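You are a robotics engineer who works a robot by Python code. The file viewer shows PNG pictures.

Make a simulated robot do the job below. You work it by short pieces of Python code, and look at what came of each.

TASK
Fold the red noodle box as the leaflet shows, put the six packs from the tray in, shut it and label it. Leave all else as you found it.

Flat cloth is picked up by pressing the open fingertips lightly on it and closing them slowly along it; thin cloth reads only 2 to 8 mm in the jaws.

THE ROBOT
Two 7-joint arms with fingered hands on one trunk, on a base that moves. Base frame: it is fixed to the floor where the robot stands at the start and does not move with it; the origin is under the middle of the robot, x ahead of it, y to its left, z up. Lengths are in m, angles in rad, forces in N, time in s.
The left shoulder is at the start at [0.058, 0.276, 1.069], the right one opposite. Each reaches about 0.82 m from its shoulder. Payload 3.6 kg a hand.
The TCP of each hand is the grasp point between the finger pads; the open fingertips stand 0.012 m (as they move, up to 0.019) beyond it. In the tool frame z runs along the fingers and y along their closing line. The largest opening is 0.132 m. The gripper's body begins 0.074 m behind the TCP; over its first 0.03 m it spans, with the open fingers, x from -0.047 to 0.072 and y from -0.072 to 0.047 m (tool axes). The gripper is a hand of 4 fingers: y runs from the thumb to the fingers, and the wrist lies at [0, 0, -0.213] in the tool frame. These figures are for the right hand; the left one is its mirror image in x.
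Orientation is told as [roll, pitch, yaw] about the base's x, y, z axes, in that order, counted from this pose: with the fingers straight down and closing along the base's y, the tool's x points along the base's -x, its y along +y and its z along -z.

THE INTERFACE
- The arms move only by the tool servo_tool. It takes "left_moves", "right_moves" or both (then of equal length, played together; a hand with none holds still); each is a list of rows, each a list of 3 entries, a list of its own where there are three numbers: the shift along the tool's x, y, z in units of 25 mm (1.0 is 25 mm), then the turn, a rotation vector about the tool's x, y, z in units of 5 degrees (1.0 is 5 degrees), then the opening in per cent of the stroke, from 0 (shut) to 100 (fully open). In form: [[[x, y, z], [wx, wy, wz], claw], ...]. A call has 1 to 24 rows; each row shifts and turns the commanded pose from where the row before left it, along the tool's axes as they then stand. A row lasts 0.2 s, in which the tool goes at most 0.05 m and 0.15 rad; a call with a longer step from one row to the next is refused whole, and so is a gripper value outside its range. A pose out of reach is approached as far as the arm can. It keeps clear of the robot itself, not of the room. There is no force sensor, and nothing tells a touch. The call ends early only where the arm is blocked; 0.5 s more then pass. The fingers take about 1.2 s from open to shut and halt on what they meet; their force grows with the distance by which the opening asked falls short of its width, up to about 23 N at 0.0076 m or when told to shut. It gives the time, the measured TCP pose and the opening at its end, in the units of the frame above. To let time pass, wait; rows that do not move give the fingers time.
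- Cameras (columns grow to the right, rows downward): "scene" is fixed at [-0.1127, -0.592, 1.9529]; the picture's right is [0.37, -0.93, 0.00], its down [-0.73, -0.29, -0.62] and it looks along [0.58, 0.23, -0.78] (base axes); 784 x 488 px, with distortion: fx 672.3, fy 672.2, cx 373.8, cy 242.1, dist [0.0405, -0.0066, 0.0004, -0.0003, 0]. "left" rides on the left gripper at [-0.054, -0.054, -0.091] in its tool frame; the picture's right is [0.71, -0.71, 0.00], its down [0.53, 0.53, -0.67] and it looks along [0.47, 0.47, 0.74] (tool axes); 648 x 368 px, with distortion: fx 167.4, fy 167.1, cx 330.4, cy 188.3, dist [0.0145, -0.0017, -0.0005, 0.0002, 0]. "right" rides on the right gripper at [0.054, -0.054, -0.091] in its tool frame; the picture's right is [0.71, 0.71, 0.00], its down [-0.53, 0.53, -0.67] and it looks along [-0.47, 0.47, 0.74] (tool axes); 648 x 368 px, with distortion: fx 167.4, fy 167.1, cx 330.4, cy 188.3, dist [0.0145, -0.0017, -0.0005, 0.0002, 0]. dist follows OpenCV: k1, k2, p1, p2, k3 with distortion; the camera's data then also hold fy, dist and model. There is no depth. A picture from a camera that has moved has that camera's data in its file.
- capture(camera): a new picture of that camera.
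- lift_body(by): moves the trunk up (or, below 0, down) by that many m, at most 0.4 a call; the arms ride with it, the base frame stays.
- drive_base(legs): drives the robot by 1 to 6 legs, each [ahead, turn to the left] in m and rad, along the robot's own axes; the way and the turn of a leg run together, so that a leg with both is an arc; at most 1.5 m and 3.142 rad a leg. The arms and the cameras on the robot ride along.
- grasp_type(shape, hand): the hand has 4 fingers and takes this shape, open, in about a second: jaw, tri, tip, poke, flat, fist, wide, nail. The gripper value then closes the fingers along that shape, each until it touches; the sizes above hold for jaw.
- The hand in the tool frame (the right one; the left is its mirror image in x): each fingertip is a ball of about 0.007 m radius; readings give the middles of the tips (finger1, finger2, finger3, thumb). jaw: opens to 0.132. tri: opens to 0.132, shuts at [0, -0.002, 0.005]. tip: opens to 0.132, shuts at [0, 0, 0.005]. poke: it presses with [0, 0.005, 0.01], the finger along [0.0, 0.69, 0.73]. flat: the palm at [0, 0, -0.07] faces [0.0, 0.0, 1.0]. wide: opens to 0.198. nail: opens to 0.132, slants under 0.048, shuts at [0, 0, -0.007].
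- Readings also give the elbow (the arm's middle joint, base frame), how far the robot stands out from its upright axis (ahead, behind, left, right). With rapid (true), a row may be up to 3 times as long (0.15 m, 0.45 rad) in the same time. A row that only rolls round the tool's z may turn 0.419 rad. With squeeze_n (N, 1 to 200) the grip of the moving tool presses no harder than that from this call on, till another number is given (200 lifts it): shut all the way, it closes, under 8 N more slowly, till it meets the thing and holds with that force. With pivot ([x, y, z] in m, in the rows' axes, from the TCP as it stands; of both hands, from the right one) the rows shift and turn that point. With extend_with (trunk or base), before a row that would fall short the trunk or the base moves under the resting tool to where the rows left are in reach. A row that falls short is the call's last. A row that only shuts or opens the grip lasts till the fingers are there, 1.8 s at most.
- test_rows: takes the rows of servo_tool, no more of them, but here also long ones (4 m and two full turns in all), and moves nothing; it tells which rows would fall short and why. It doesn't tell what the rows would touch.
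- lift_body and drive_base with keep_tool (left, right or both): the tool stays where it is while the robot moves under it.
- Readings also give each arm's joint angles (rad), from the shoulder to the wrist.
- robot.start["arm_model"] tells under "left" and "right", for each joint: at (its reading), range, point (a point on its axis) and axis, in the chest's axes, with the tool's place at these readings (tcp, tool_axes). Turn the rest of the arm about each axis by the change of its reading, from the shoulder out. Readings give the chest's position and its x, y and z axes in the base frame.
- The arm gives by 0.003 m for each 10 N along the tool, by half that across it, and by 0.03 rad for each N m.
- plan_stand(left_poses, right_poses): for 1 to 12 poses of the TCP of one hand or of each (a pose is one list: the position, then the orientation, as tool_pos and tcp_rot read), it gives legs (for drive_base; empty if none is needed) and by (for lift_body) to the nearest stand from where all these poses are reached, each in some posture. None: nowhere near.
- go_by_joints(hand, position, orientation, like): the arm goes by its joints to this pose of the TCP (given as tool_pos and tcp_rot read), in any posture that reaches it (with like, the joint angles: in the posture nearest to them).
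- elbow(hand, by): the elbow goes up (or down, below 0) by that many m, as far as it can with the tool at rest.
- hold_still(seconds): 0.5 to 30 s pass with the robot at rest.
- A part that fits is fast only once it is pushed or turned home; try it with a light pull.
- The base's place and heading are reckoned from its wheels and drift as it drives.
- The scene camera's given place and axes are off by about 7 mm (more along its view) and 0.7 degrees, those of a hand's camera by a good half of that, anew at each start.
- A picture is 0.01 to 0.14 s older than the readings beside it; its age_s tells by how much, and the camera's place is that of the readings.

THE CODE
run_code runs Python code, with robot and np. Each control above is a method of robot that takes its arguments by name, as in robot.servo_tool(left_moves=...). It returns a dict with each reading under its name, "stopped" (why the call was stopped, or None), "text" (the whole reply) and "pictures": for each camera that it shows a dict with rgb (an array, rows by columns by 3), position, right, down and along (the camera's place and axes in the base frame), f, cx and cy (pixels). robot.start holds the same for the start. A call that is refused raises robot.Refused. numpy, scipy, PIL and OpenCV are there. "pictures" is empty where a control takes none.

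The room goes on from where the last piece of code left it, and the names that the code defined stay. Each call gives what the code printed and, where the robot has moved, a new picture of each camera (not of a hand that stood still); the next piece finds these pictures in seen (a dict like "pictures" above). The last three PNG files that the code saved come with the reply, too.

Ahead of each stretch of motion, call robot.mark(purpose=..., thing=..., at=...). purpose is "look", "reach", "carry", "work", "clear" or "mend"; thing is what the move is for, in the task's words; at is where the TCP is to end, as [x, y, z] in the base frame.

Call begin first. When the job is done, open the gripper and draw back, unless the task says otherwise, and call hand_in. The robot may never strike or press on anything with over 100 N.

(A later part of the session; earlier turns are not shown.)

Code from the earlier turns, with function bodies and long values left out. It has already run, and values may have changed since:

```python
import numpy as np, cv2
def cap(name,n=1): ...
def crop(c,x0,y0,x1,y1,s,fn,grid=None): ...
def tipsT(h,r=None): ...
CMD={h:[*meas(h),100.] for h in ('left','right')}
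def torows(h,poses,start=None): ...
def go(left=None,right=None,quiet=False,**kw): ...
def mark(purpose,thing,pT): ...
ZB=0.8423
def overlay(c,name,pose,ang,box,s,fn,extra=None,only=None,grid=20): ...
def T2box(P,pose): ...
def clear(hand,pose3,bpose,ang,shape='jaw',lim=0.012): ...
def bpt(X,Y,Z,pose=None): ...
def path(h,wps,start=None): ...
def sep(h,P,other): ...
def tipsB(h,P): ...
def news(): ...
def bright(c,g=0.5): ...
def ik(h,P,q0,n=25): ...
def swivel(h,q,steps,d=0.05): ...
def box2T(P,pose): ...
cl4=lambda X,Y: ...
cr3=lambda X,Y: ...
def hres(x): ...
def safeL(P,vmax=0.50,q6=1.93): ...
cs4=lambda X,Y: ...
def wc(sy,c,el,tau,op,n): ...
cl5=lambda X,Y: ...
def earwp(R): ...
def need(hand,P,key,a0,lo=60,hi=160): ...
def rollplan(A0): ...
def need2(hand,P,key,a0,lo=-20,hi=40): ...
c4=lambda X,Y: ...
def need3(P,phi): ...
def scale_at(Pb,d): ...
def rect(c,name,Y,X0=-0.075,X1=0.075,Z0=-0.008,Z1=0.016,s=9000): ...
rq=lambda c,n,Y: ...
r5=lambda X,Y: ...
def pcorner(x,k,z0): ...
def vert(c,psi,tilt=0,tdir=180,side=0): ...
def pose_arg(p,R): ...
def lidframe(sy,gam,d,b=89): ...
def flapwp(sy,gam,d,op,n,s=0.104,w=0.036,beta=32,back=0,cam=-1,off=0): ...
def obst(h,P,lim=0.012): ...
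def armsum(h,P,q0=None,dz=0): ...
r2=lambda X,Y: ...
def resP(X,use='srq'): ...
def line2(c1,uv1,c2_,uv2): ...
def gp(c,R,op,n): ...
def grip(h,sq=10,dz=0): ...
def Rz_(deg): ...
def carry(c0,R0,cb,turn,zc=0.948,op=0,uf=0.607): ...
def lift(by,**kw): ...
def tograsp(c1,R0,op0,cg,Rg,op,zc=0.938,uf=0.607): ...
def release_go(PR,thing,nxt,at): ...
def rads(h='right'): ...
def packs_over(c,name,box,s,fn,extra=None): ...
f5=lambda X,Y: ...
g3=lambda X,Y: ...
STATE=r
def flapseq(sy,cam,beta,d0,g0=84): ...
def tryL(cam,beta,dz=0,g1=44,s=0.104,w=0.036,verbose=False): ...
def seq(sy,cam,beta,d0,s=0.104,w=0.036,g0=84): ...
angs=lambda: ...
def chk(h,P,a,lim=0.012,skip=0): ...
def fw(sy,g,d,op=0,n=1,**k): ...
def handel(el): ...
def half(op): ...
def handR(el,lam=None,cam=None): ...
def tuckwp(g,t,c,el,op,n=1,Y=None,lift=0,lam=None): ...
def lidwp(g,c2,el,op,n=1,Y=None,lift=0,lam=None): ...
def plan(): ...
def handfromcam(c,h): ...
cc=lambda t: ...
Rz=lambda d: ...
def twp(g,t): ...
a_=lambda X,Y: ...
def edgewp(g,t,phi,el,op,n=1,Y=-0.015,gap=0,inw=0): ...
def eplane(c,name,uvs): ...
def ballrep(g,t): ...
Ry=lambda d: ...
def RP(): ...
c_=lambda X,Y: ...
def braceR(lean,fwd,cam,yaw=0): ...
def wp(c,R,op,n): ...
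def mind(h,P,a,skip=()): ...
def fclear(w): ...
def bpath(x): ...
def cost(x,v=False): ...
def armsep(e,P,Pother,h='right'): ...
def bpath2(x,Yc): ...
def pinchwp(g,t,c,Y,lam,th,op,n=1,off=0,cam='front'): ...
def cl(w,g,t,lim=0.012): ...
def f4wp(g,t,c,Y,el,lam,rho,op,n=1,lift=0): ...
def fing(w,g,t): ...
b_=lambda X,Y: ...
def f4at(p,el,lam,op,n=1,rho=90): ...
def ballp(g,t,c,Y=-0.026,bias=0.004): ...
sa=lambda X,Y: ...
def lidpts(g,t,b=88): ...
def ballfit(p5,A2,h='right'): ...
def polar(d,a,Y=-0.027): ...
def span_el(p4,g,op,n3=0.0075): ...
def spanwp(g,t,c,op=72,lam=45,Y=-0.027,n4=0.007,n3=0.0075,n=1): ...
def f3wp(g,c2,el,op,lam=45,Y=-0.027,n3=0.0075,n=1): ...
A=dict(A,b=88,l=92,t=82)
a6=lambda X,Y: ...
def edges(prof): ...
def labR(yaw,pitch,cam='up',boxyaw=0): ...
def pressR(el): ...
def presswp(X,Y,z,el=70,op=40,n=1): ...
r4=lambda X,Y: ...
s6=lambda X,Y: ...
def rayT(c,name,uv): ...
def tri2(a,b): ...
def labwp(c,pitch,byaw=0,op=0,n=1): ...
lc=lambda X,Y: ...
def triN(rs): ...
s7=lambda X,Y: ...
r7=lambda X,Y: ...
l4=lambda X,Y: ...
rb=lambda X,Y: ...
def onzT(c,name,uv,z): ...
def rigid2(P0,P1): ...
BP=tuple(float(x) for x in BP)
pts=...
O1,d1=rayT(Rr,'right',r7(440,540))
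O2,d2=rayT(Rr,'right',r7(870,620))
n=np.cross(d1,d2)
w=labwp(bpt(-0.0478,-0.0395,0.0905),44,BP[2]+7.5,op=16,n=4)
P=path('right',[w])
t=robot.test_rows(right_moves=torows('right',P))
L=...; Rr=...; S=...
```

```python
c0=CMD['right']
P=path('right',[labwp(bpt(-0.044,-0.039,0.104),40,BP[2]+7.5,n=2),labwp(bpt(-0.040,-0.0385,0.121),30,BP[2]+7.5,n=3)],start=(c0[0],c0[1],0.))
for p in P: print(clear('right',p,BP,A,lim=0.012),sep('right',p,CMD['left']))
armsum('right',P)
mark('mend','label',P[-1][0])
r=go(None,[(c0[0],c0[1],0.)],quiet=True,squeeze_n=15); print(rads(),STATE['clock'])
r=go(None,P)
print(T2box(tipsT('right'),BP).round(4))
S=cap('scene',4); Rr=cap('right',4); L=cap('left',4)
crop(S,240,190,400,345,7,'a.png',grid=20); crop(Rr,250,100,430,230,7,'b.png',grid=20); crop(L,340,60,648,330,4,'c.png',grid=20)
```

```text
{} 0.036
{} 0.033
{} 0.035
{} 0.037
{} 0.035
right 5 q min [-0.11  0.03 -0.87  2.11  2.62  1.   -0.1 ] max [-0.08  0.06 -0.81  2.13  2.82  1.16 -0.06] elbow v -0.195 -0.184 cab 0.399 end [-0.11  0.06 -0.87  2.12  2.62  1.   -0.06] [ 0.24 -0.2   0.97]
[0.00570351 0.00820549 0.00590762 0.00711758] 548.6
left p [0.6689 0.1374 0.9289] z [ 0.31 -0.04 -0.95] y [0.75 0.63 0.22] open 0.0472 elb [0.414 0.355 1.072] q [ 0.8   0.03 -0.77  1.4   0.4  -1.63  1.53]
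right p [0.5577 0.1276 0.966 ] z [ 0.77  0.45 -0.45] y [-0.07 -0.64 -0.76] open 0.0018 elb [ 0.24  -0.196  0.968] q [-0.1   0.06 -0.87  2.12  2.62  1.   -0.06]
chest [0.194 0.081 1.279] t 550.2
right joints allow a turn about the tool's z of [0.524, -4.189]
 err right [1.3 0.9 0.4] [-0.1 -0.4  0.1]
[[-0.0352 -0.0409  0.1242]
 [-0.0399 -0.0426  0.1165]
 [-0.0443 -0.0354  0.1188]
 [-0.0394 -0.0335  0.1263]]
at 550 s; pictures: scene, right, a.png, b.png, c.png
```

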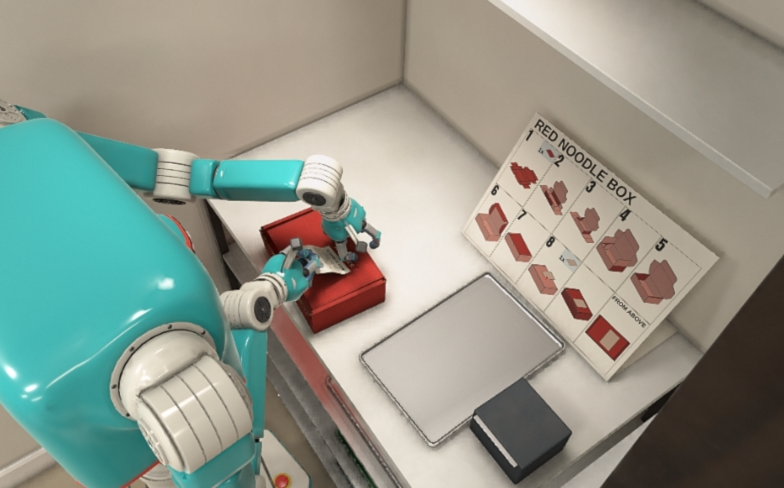

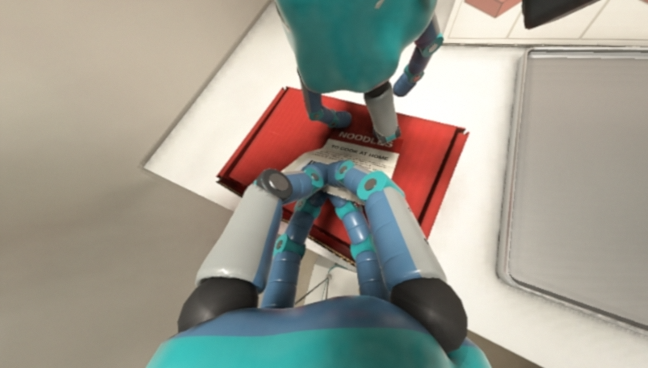

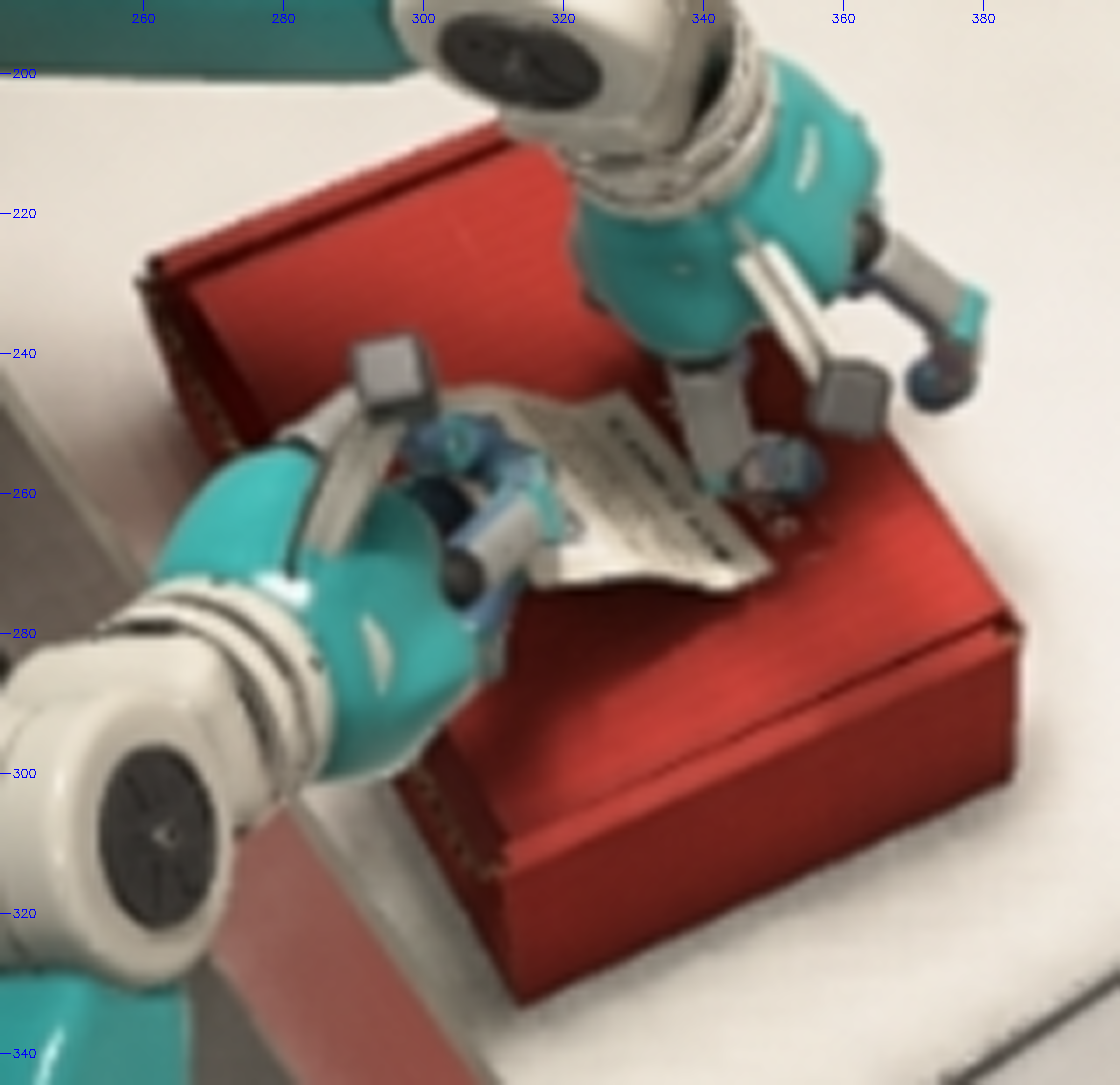

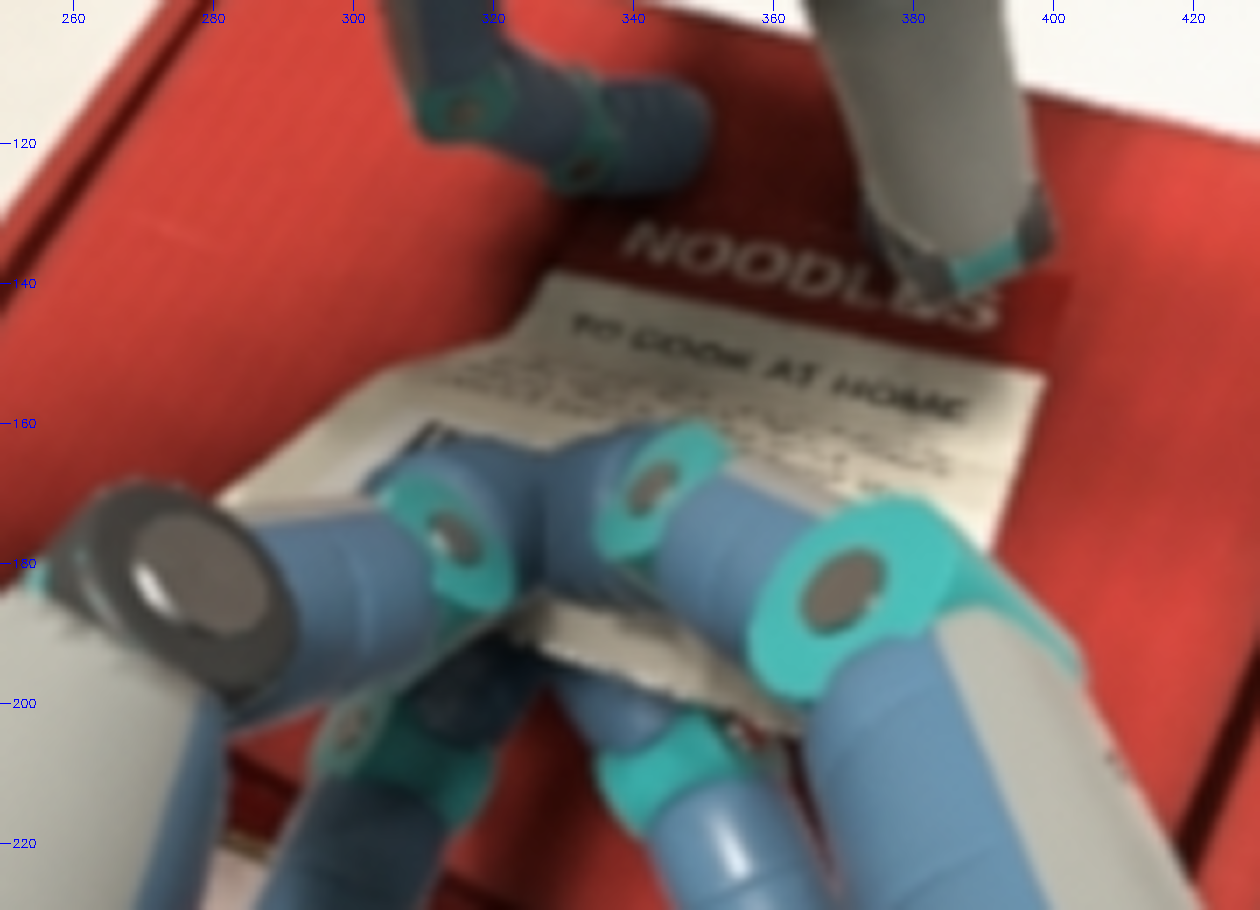

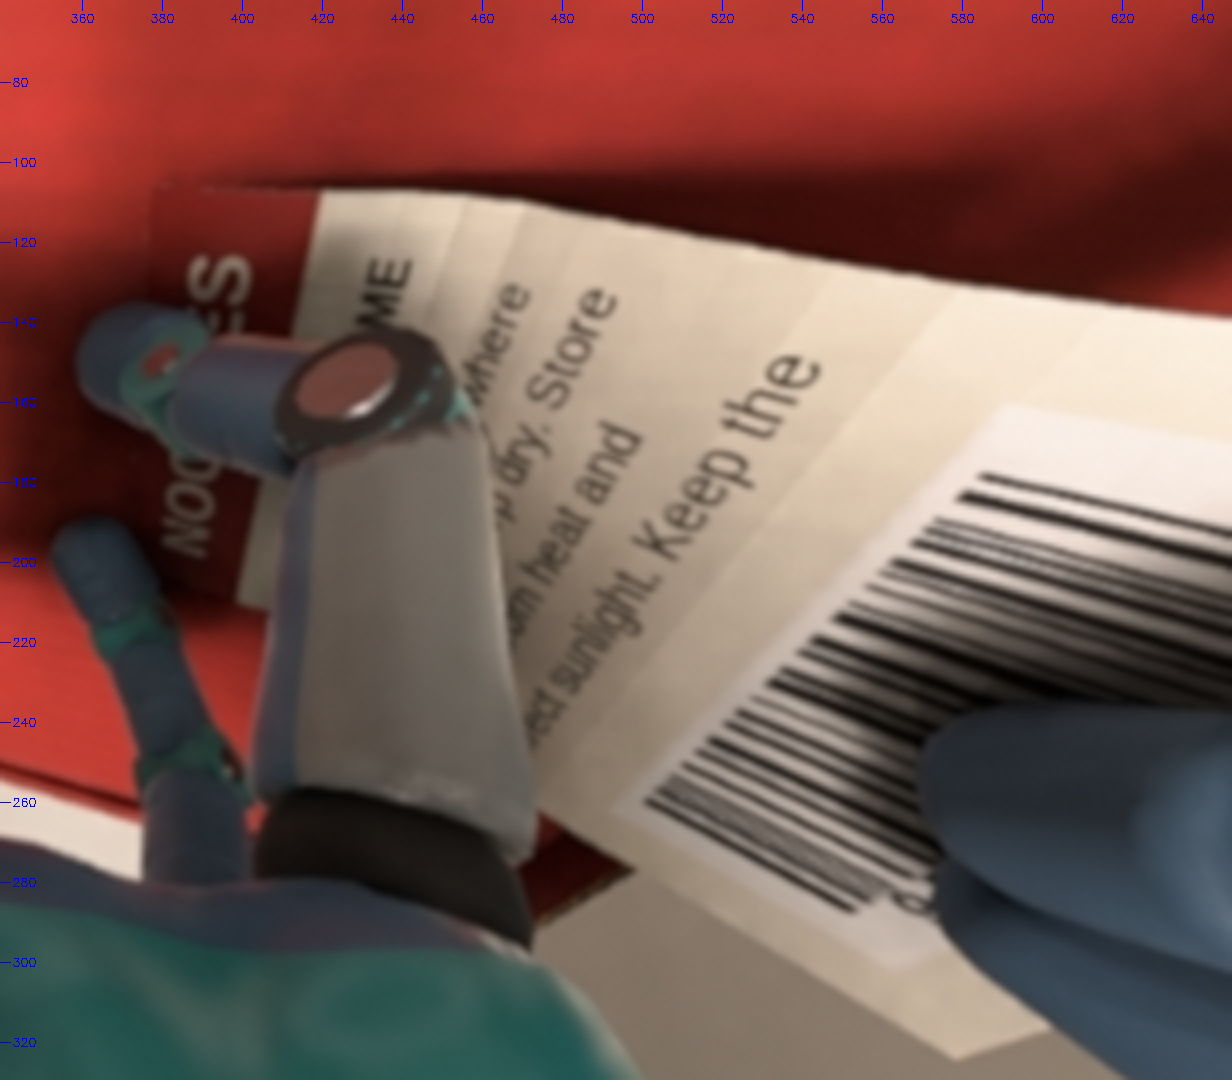

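```python
yb=-0.020
PR=path('right',[labwp(bpt(-0.042,-0.031,0.130),19,BP[2]+4,n=2),labwp(bpt(-0.038,yb,0.124),10,BP[2],n=3)])
PL=path('left',[presswp(0.048,yb,0.095,el=72,op=36,n=2),presswp(0.045,yb,0.112,el=72,op=36,n=3)])
for pl,pr in zip(PL,PR): print(clear('right',pr,BP,A,lim=0.012),sep('right',pr,pl))
t=robot.test_rows(right_moves=torows('right',PR),left_moves=torows('left',PL)); print(t['text'][:100])
mark('mend','label',PR[-1][0])
r=go(PL,PR)
print(T2box(tipsT('right'),BP).mean(0).round(4))
S=cap('scene',4); Rr=cap('right',4); L=cap('left',4)
overlay(S,'scene',BP,A,(240,190,400,345),7,'a.png',only=['l','f','oR','oL']); overlay(Rr,'right',BP,A,(180,60,480,260),4,'b.png',only=['l','oR','oL']); overlay(L,'left',BP,A,(300,0,648,260),3.5,'c.png',only=['l'])
```

```text
{} 0.038
{} 0.042
{} 0.044
{} 0.046
{} 0.046
every row is in reach
left fingertips at the last pose, as now bent (base frame): [[0.633, -0.288, 0
left p [0.6656 0.1388 0.9639] z [ 0.31 -0.03 -0.95] y [0.74 0.64 0.22] open 0.0475 elb [0.422 0.358 1.078] q [ 0.83  0.03 -0.74  1.48  0.42 -1.74  1.55]
right p [0.5597 0.1445 0.967 ] z [ 0.93  0.34 -0.16] y [ 0.11 -0.65 -0.75] open 0.0018 elb [ 0.195 -0.162  0.973] q [-0.24 -0.06 -0.91  1.88  1.88  0.68  0.32]
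chest [0.194 0.079 1.278] t 552.4
left joints allow a turn about the tool's z of [5.061, -0.873]
right joints allow a turn about the tool's z of [0.349, -4.363]
 err left [-0.2  1.6 -1.9] [-0.3 -0.  -0. ]
 err right [ 0.3 -1.  -0.1] [0.1 0.2 0.1]
[-0.0384 -0.0213  0.1237]
at 552 s; pictures: scene, right, left, a.png, b.png, c.png
```

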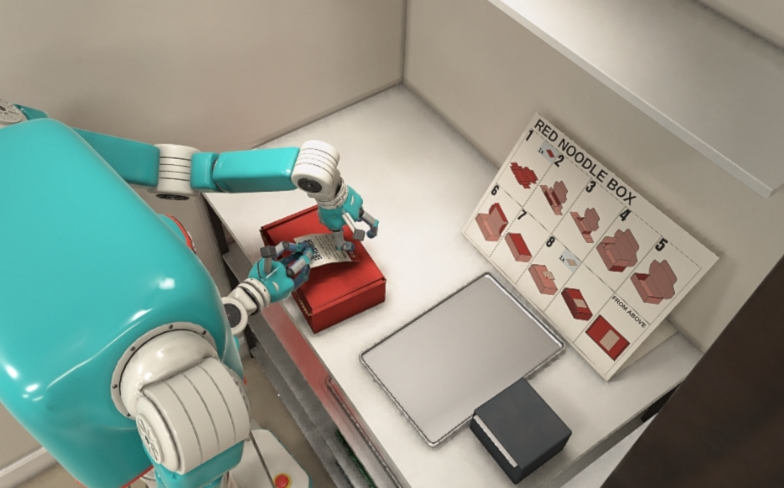

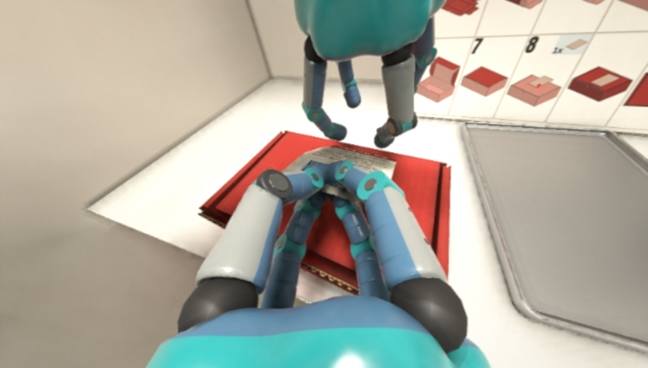

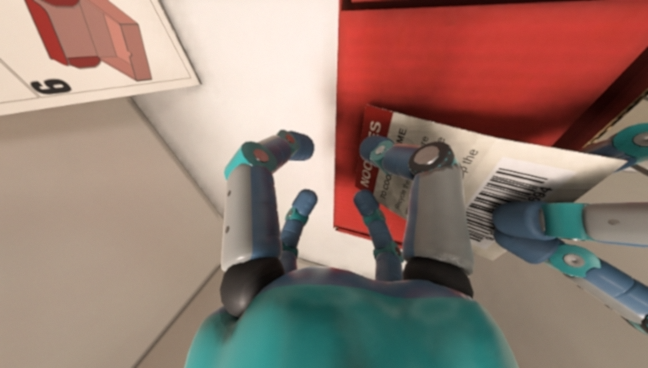

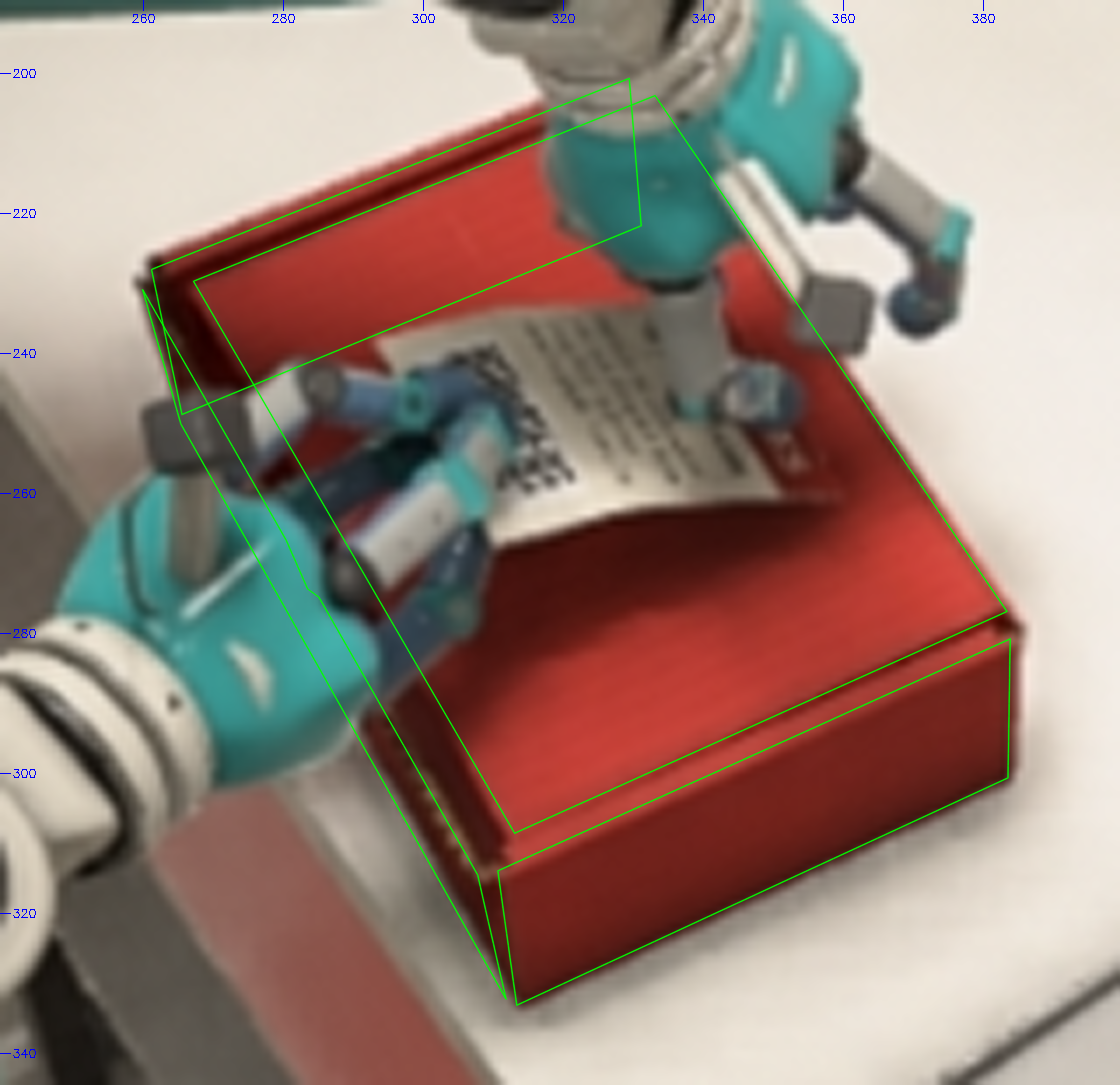

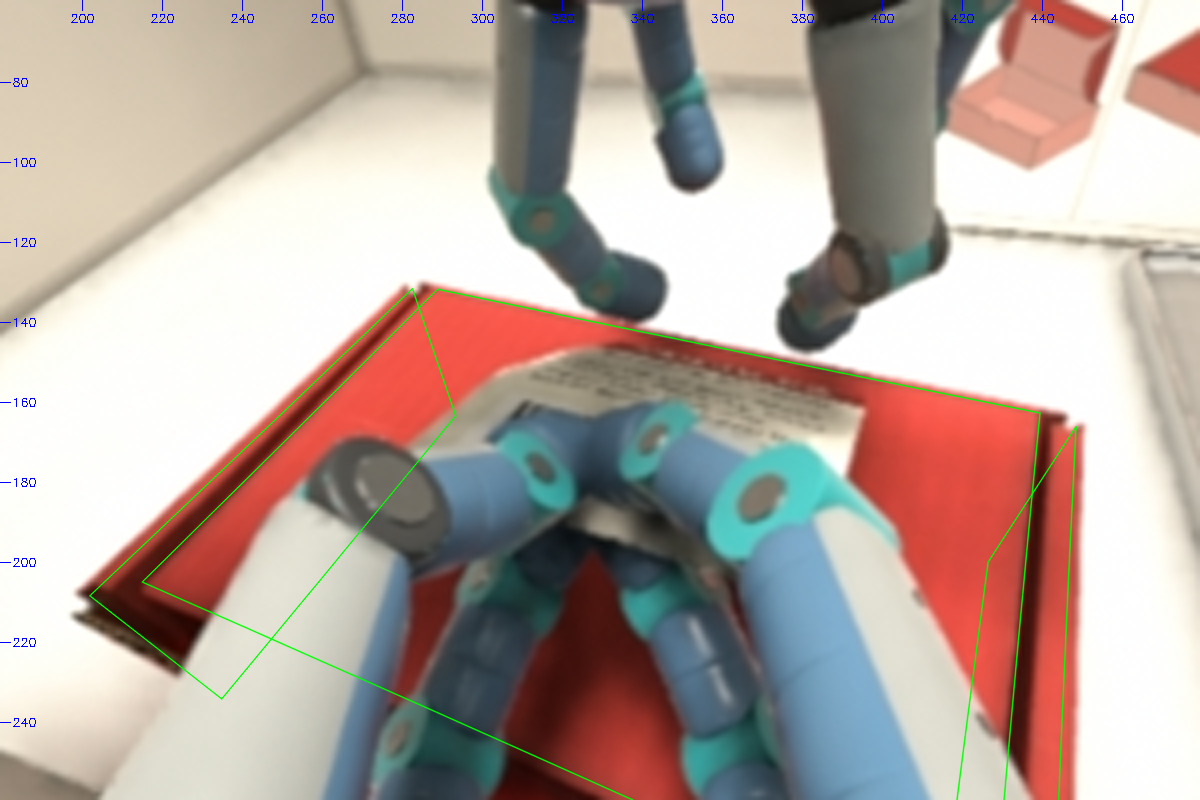

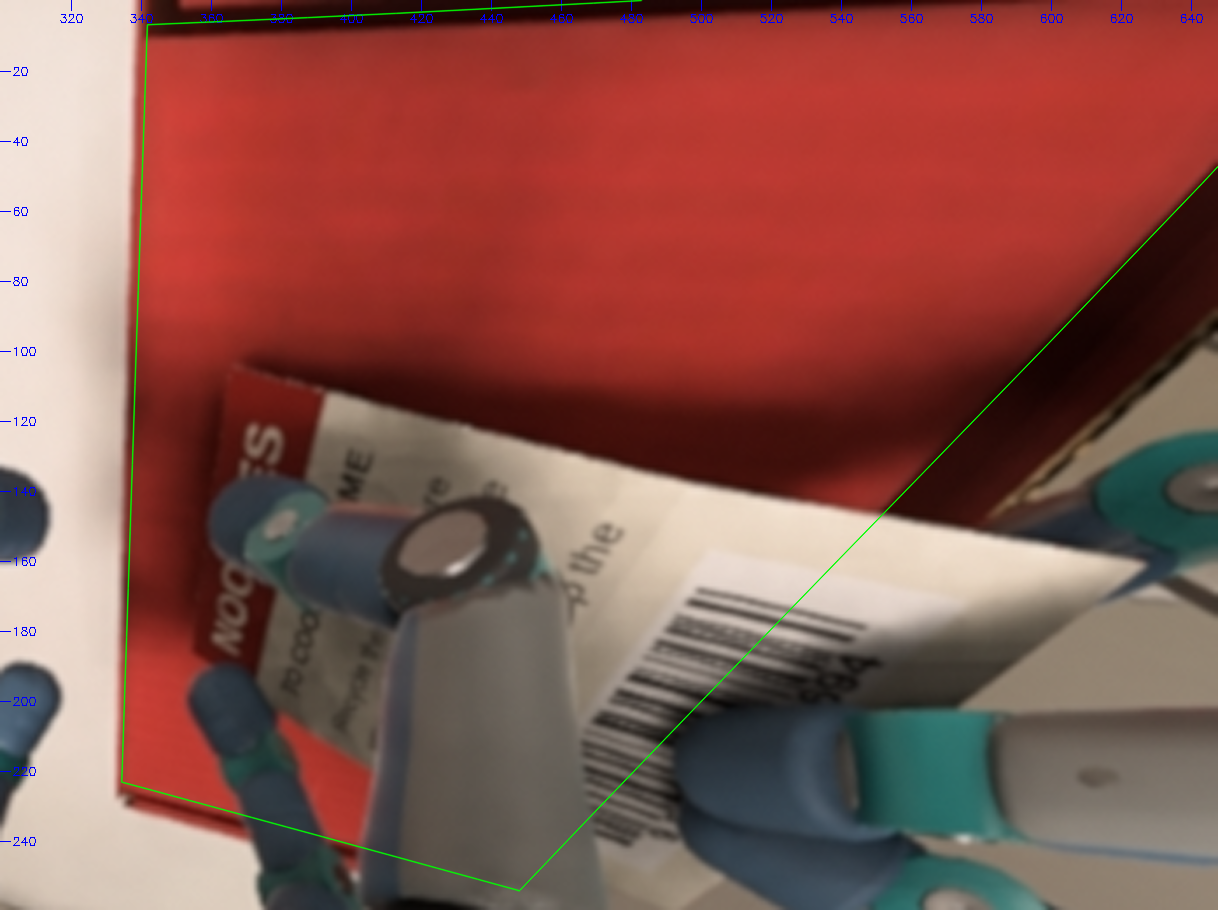

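```python
pts={'farR':[(S,'scene',s7(843,497)),(L,'left',lc(234,365))],
 'bandR':[(S,'scene',s7(781,498)),(L,'left',lc(326,393)),(Rr,'right',rb(864,409))],
 'nearR':[(S,'scene',s7(497,547)),(L,'left',lc(1148,566))],
 'nearL':[(S,'scene',s7(377,340)),(L,'left',(492,261))],
 'bandL':[(Rr,'right',rb(597,347)),(L,'left',lc(251,690))]}
for k,v in pts.items():
    p,e=triN([rayT(*x) for x in v]); print(k,T2box(p,BP).round(4),round(e,4))
O,d=rayT(L,'left',lc(194,652)); print('farL',[T2box(O+d*(ZB+z-O[2])/d[2],BP).round(4) for z in (0.078,0.082)])
# lid edges seen by the left camera, on the lid's plane
for nm,uv in (('lid back-left',(122,795)),('back edge',(137,30)),('right edge',(400,28)),('left edge',(330,838)),('front edge',(1100,290))): print(nm,T2box(onzT(L,'left',lc(*uv),ZB+0.067),BP).round(4))
for nm,uv in (('BL',(421,284)),('BR',(1032,412)),('FL',(145,588))): print(nm,T2box(onzT(Rr,'right',rb(*uv),ZB+0.067),BP).round(4))
crop(L,440,200,560,290,8,'a.png',grid=10)
```

```text
farR [ 0.0566 -0.0575  0.0761] 0.0001
bandR [ 0.037  -0.0595  0.0916] 0.0013
nearR [-0.0462 -0.0599  0.1256] 0.0015
nearL [-0.045   0.0152  0.1285] 0.0011
bandL [0.038  0.0156 0.0927] 0.0009
farL [array([0.0564, 0.0203, 0.078 ]), array([0.0559, 0.0169, 0.082 ])]
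lid back-left [0.08   0.1161 0.067 ]
back edge [ 0.0823 -0.1064  0.067 ]
right edge [ 0.039  -0.1054  0.067 ]
left edge [-0.003   0.1067  0.067 ]
front edge [-0.0675 -0.0752  0.067 ]
BL [0.0813 0.1153 0.067 ]
BR [ 0.08  -0.105  0.067]
FL [-0.0687  0.1043  0.067 ]
at 552 s; pictures: a.png
```

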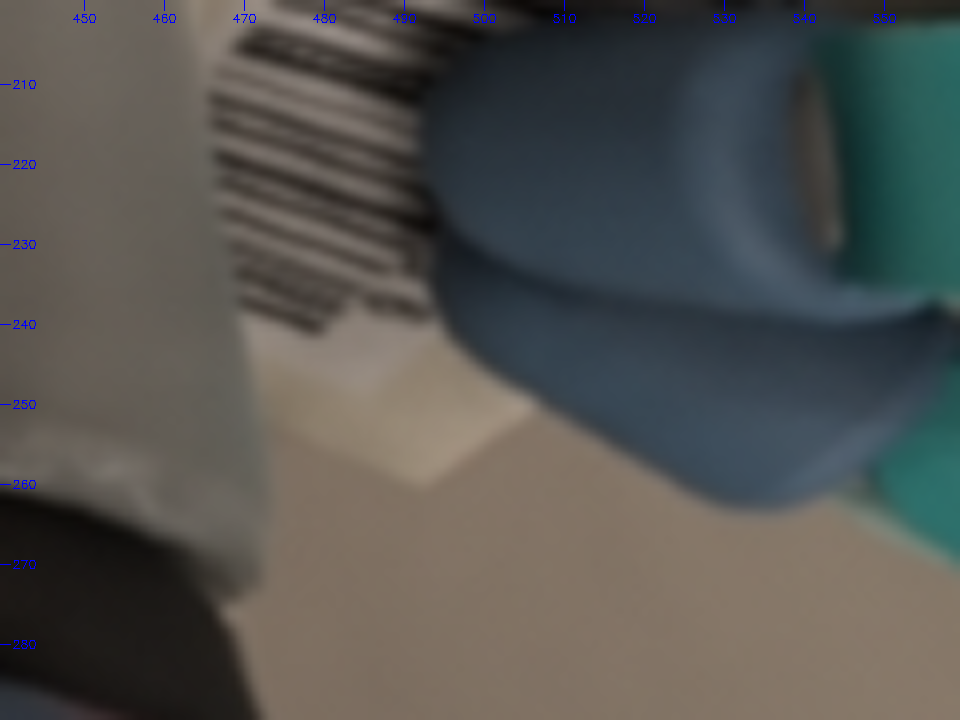

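```python
yb2=-0.0178
PR=path('right',[labwp(bpt(-0.0375,yb2,0.114),11,BP[2],n=2),labwp(bpt(-0.0415,yb2,0.103),16,BP[2],n=2),labwp(bpt(-0.0415,yb2,0.101),19,BP[2],n=2),labwp(bpt(-0.040,yb2,0.0995),21,BP[2],n=2)])
PL=path('left',[presswp(0.043,-0.020,0.100,el=72,op=36,n=4),presswp(0.043,-0.020,0.086,el=72,op=36,n=2),presswp(0.043,-0.020,0.072,el=72,op=36,n=2)])
for pl,pr in zip(PL,PR): print(clear('right',pr,BP,A,lim=0.012),sep('right',pr,pl))
for w in (labwp(bpt(-0.040,yb2,0.0995),21,BP[2],op=13),labwp(bpt(-0.039,yb2,0.106),23,BP[2],op=28)): print(clear('right',w[:3],BP,A,lim=0.012),sep('right',w[:3],PL[-1]))
mark('mend','label',PR[-1][0])
r=go(PL,PR)
print(T2box(tipsT('left'),BP).round(4))
S=cap('scene',4); Rr=cap('right',4); L=cap('left',4)
TG=box2T(np.array([[0.0575,-0.0193+0.0378,0.067],[0.0575,-0.0193-0.0378,0.067],[-0.0565,-0.0193-0.0378,0.067],[-0.0565,-0.0193+0.0378,0.067]]),BP)
overlay(S,'scene',BP,A,(240,190,400,345),7,'a.png',only=['l'],extra=TG); overlay(Rr,'right',BP,A,(250,100,430,230),7,'b.png',only=['l'],extra=TG); overlay(L,'left',BP,A,(300,60,648,330),3.5,'c.png',only=['l'],extra=TG)
```

```text
{} 0.045
{} 0.045
{'l': 'f2 10', 't': 'f2 10'} 0.046
{'f': 'f2 11', 'l': 'f2 6', 't': 'f2 6'} 0.048
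{'f': 'f2 11', 'l': 'f2 5', 't': 'f2 5'} 0.046
{'f': 'f2 10', 'l': 'f2 5', 't': 'f2 5'} 0.045
{'f': 'f2 10', 'l': 'f2 5', 't': 'f2 5'} 0.043
{'f': 'f2 10', 'l': 'f2 5', 't': 'f2 5'} 0.038
{'f': 'f2 7', 'l': 'f2 2', 't': 'f2 2'} 0.034
{'f': 'f2 11', 'l': 'f2 7', 't': 'f2 7'} 0.026
left p [0.6628 0.1375 0.9297] z [ 0.31 -0.04 -0.95] y [0.74 0.64 0.21] open 0.0474 elb [0.409 0.353 1.066] q [ 0.78  0.03 -0.77  1.44  0.38 -1.65  1.54]
right p [0.5599 0.1471 0.9436] z [ 0.88  0.34 -0.32] y [-0.03 -0.64 -0.77] open 0.0022 elb [ 0.196 -0.152  0.975] q [-0.24 -0.09 -0.89  1.89  2.15  0.77  0.16]
chest [0.194 0.081 1.28 ] t 554.5
left joints allow a turn about the tool's z of [5.236, -0.873]
right joints allow a turn about the tool's z of [0.0, -4.363]
 err left [-1.   0.2  3.9] [-0.4  0.  -0.2]
 err right [ 2.  -0.8  0.2] [ 0.1 -0.1  0.1]
[[ 0.0835 -0.0421  0.0899]
 [ 0.083   0.0015  0.0894]
 [ 0.0443  0.0007  0.0763]
 [ 0.0426 -0.0402  0.0767]]
at 555 s; pictures: scene, right, left, a.png, b.png, c.png
```

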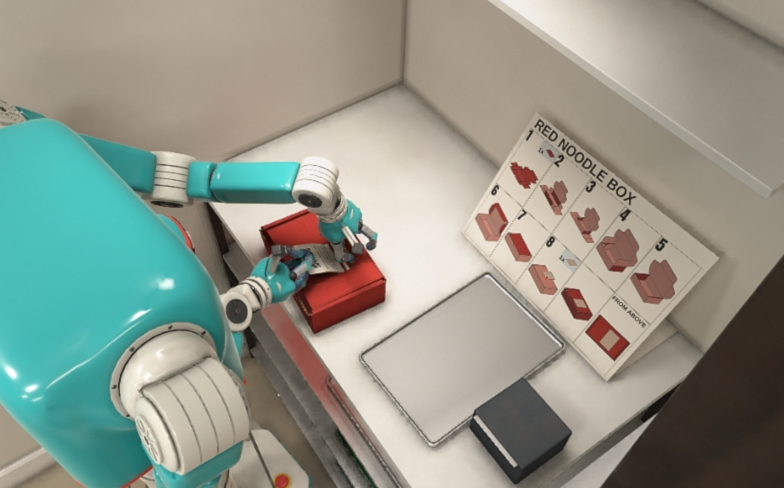

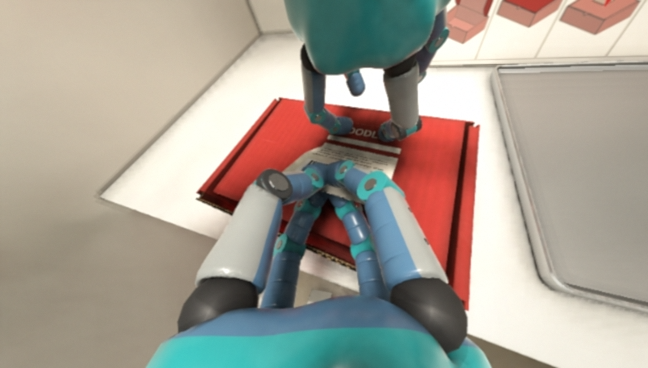

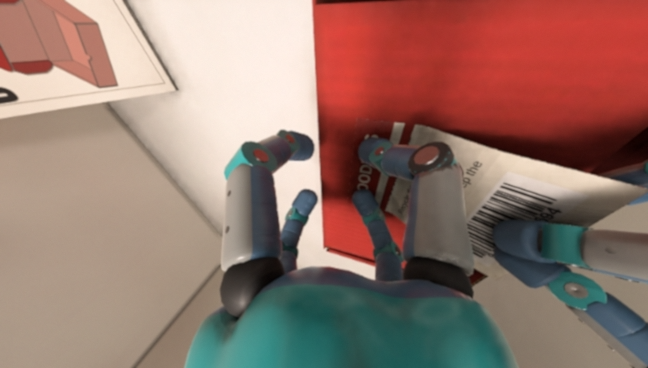

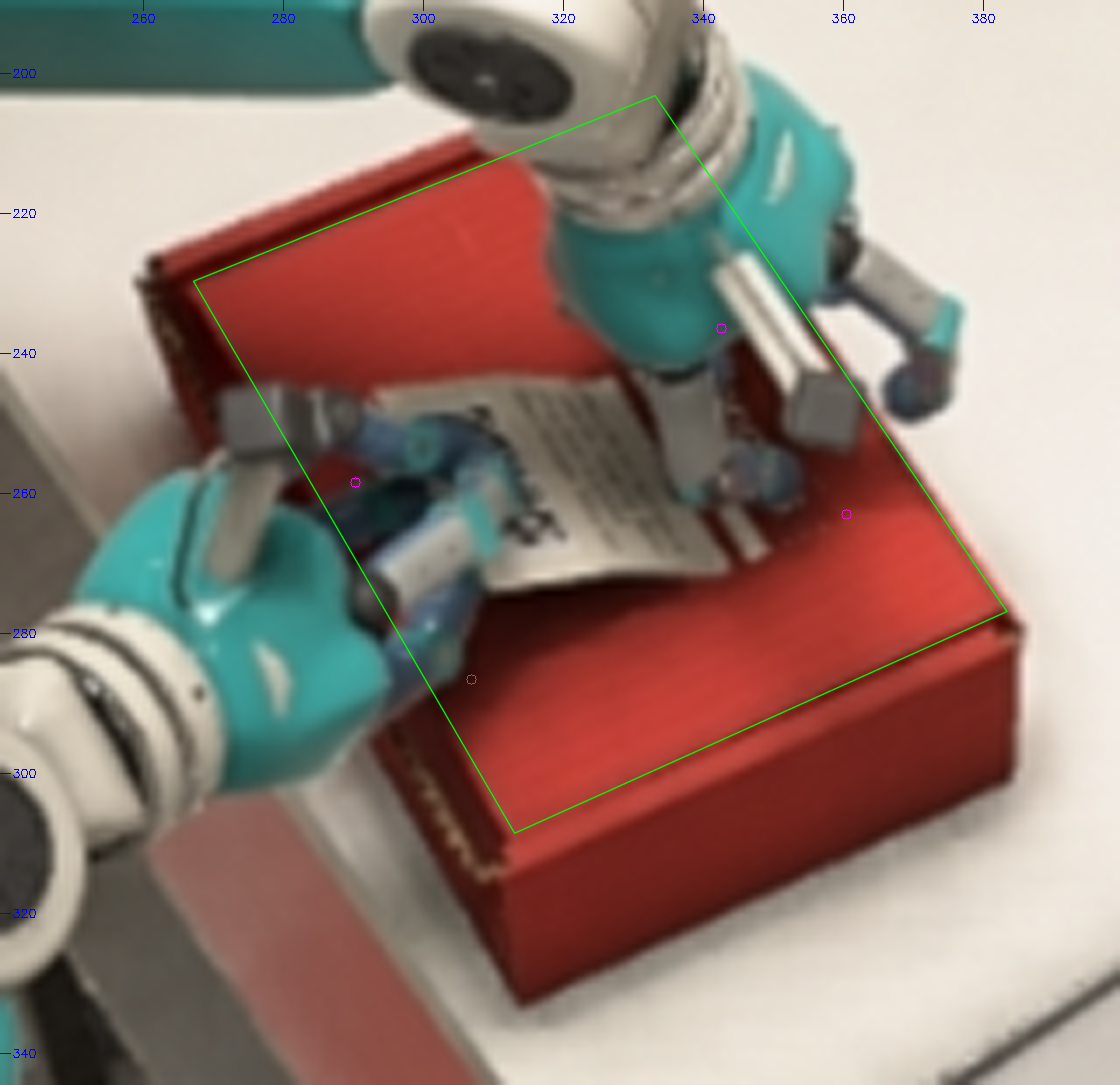

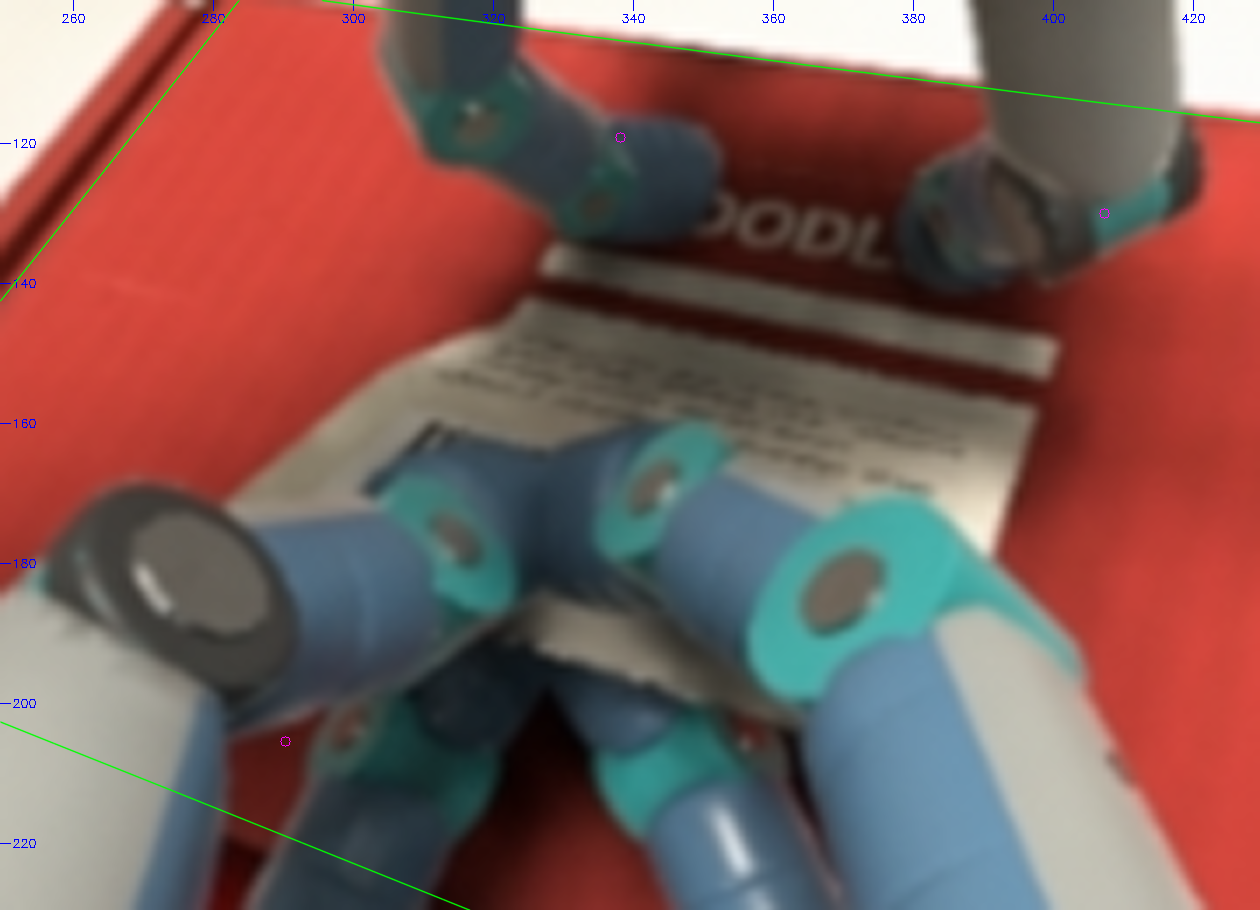

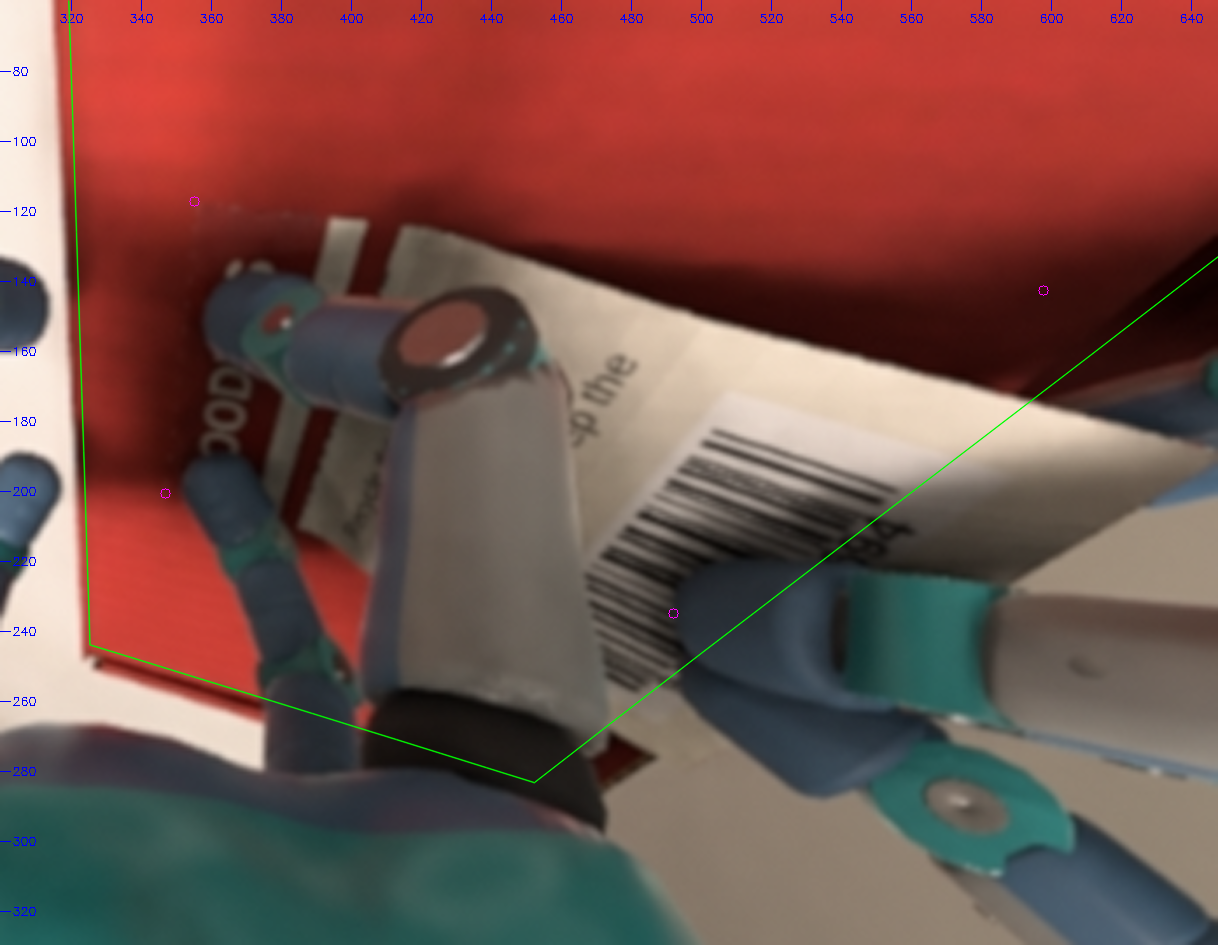

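```python
c0=CMD['right']
mark('clear','label',c0[0])
r=go(None,[(c0[0],c0[1],15.)]); print(rads())
print(T2box(tipsT('right'),BP).round(4))
S=cap('scene',4); Rr=cap('right',4); L=cap('left',4)
overlay(S,'scene',BP,A,(240,190,400,345),7,'a.png',only=['l'],extra=TG); overlay(Rr,'right',BP,A,(250,100,430,230),7,'b.png',only=['l'],extra=TG); overlay(L,'left',BP,A,(300,60,648,330),3.5,'c.png',only=['l'],extra=TG)
```

```text
left p [0.6635 0.1383 0.9297] z [ 0.31 -0.03 -0.95] y [0.74 0.64 0.22] open 0.0464 elb [0.411 0.357 1.067] q [ 0.78  0.03 -0.77  1.43  0.38 -1.66  1.54]
right p [0.5604 0.148  0.9436] z [ 0.88  0.34 -0.32] y [-0.03 -0.64 -0.77] open 0.0198 elb [ 0.198 -0.152  0.975] q [-0.24 -0.09 -0.88  1.89  2.15  0.77  0.16]
chest [0.194 0.081 1.28 ] t 556.0
right joints allow a turn about the tool's z of [0.0, -4.363]
 err right [2.5 0.1 0.2] [ 0.1 -0.1  0. ]
[0.01670269 0.01800111 0.01900237 0.01630767]
[[-0.0287 -0.0279  0.1092]
 [-0.036  -0.0282  0.0853]
 [-0.0479 -0.0055  0.089 ]
 [-0.0375 -0.0072  0.1124]]
at 556 s; pictures: scene, right, a.png, b.png, c.png
```

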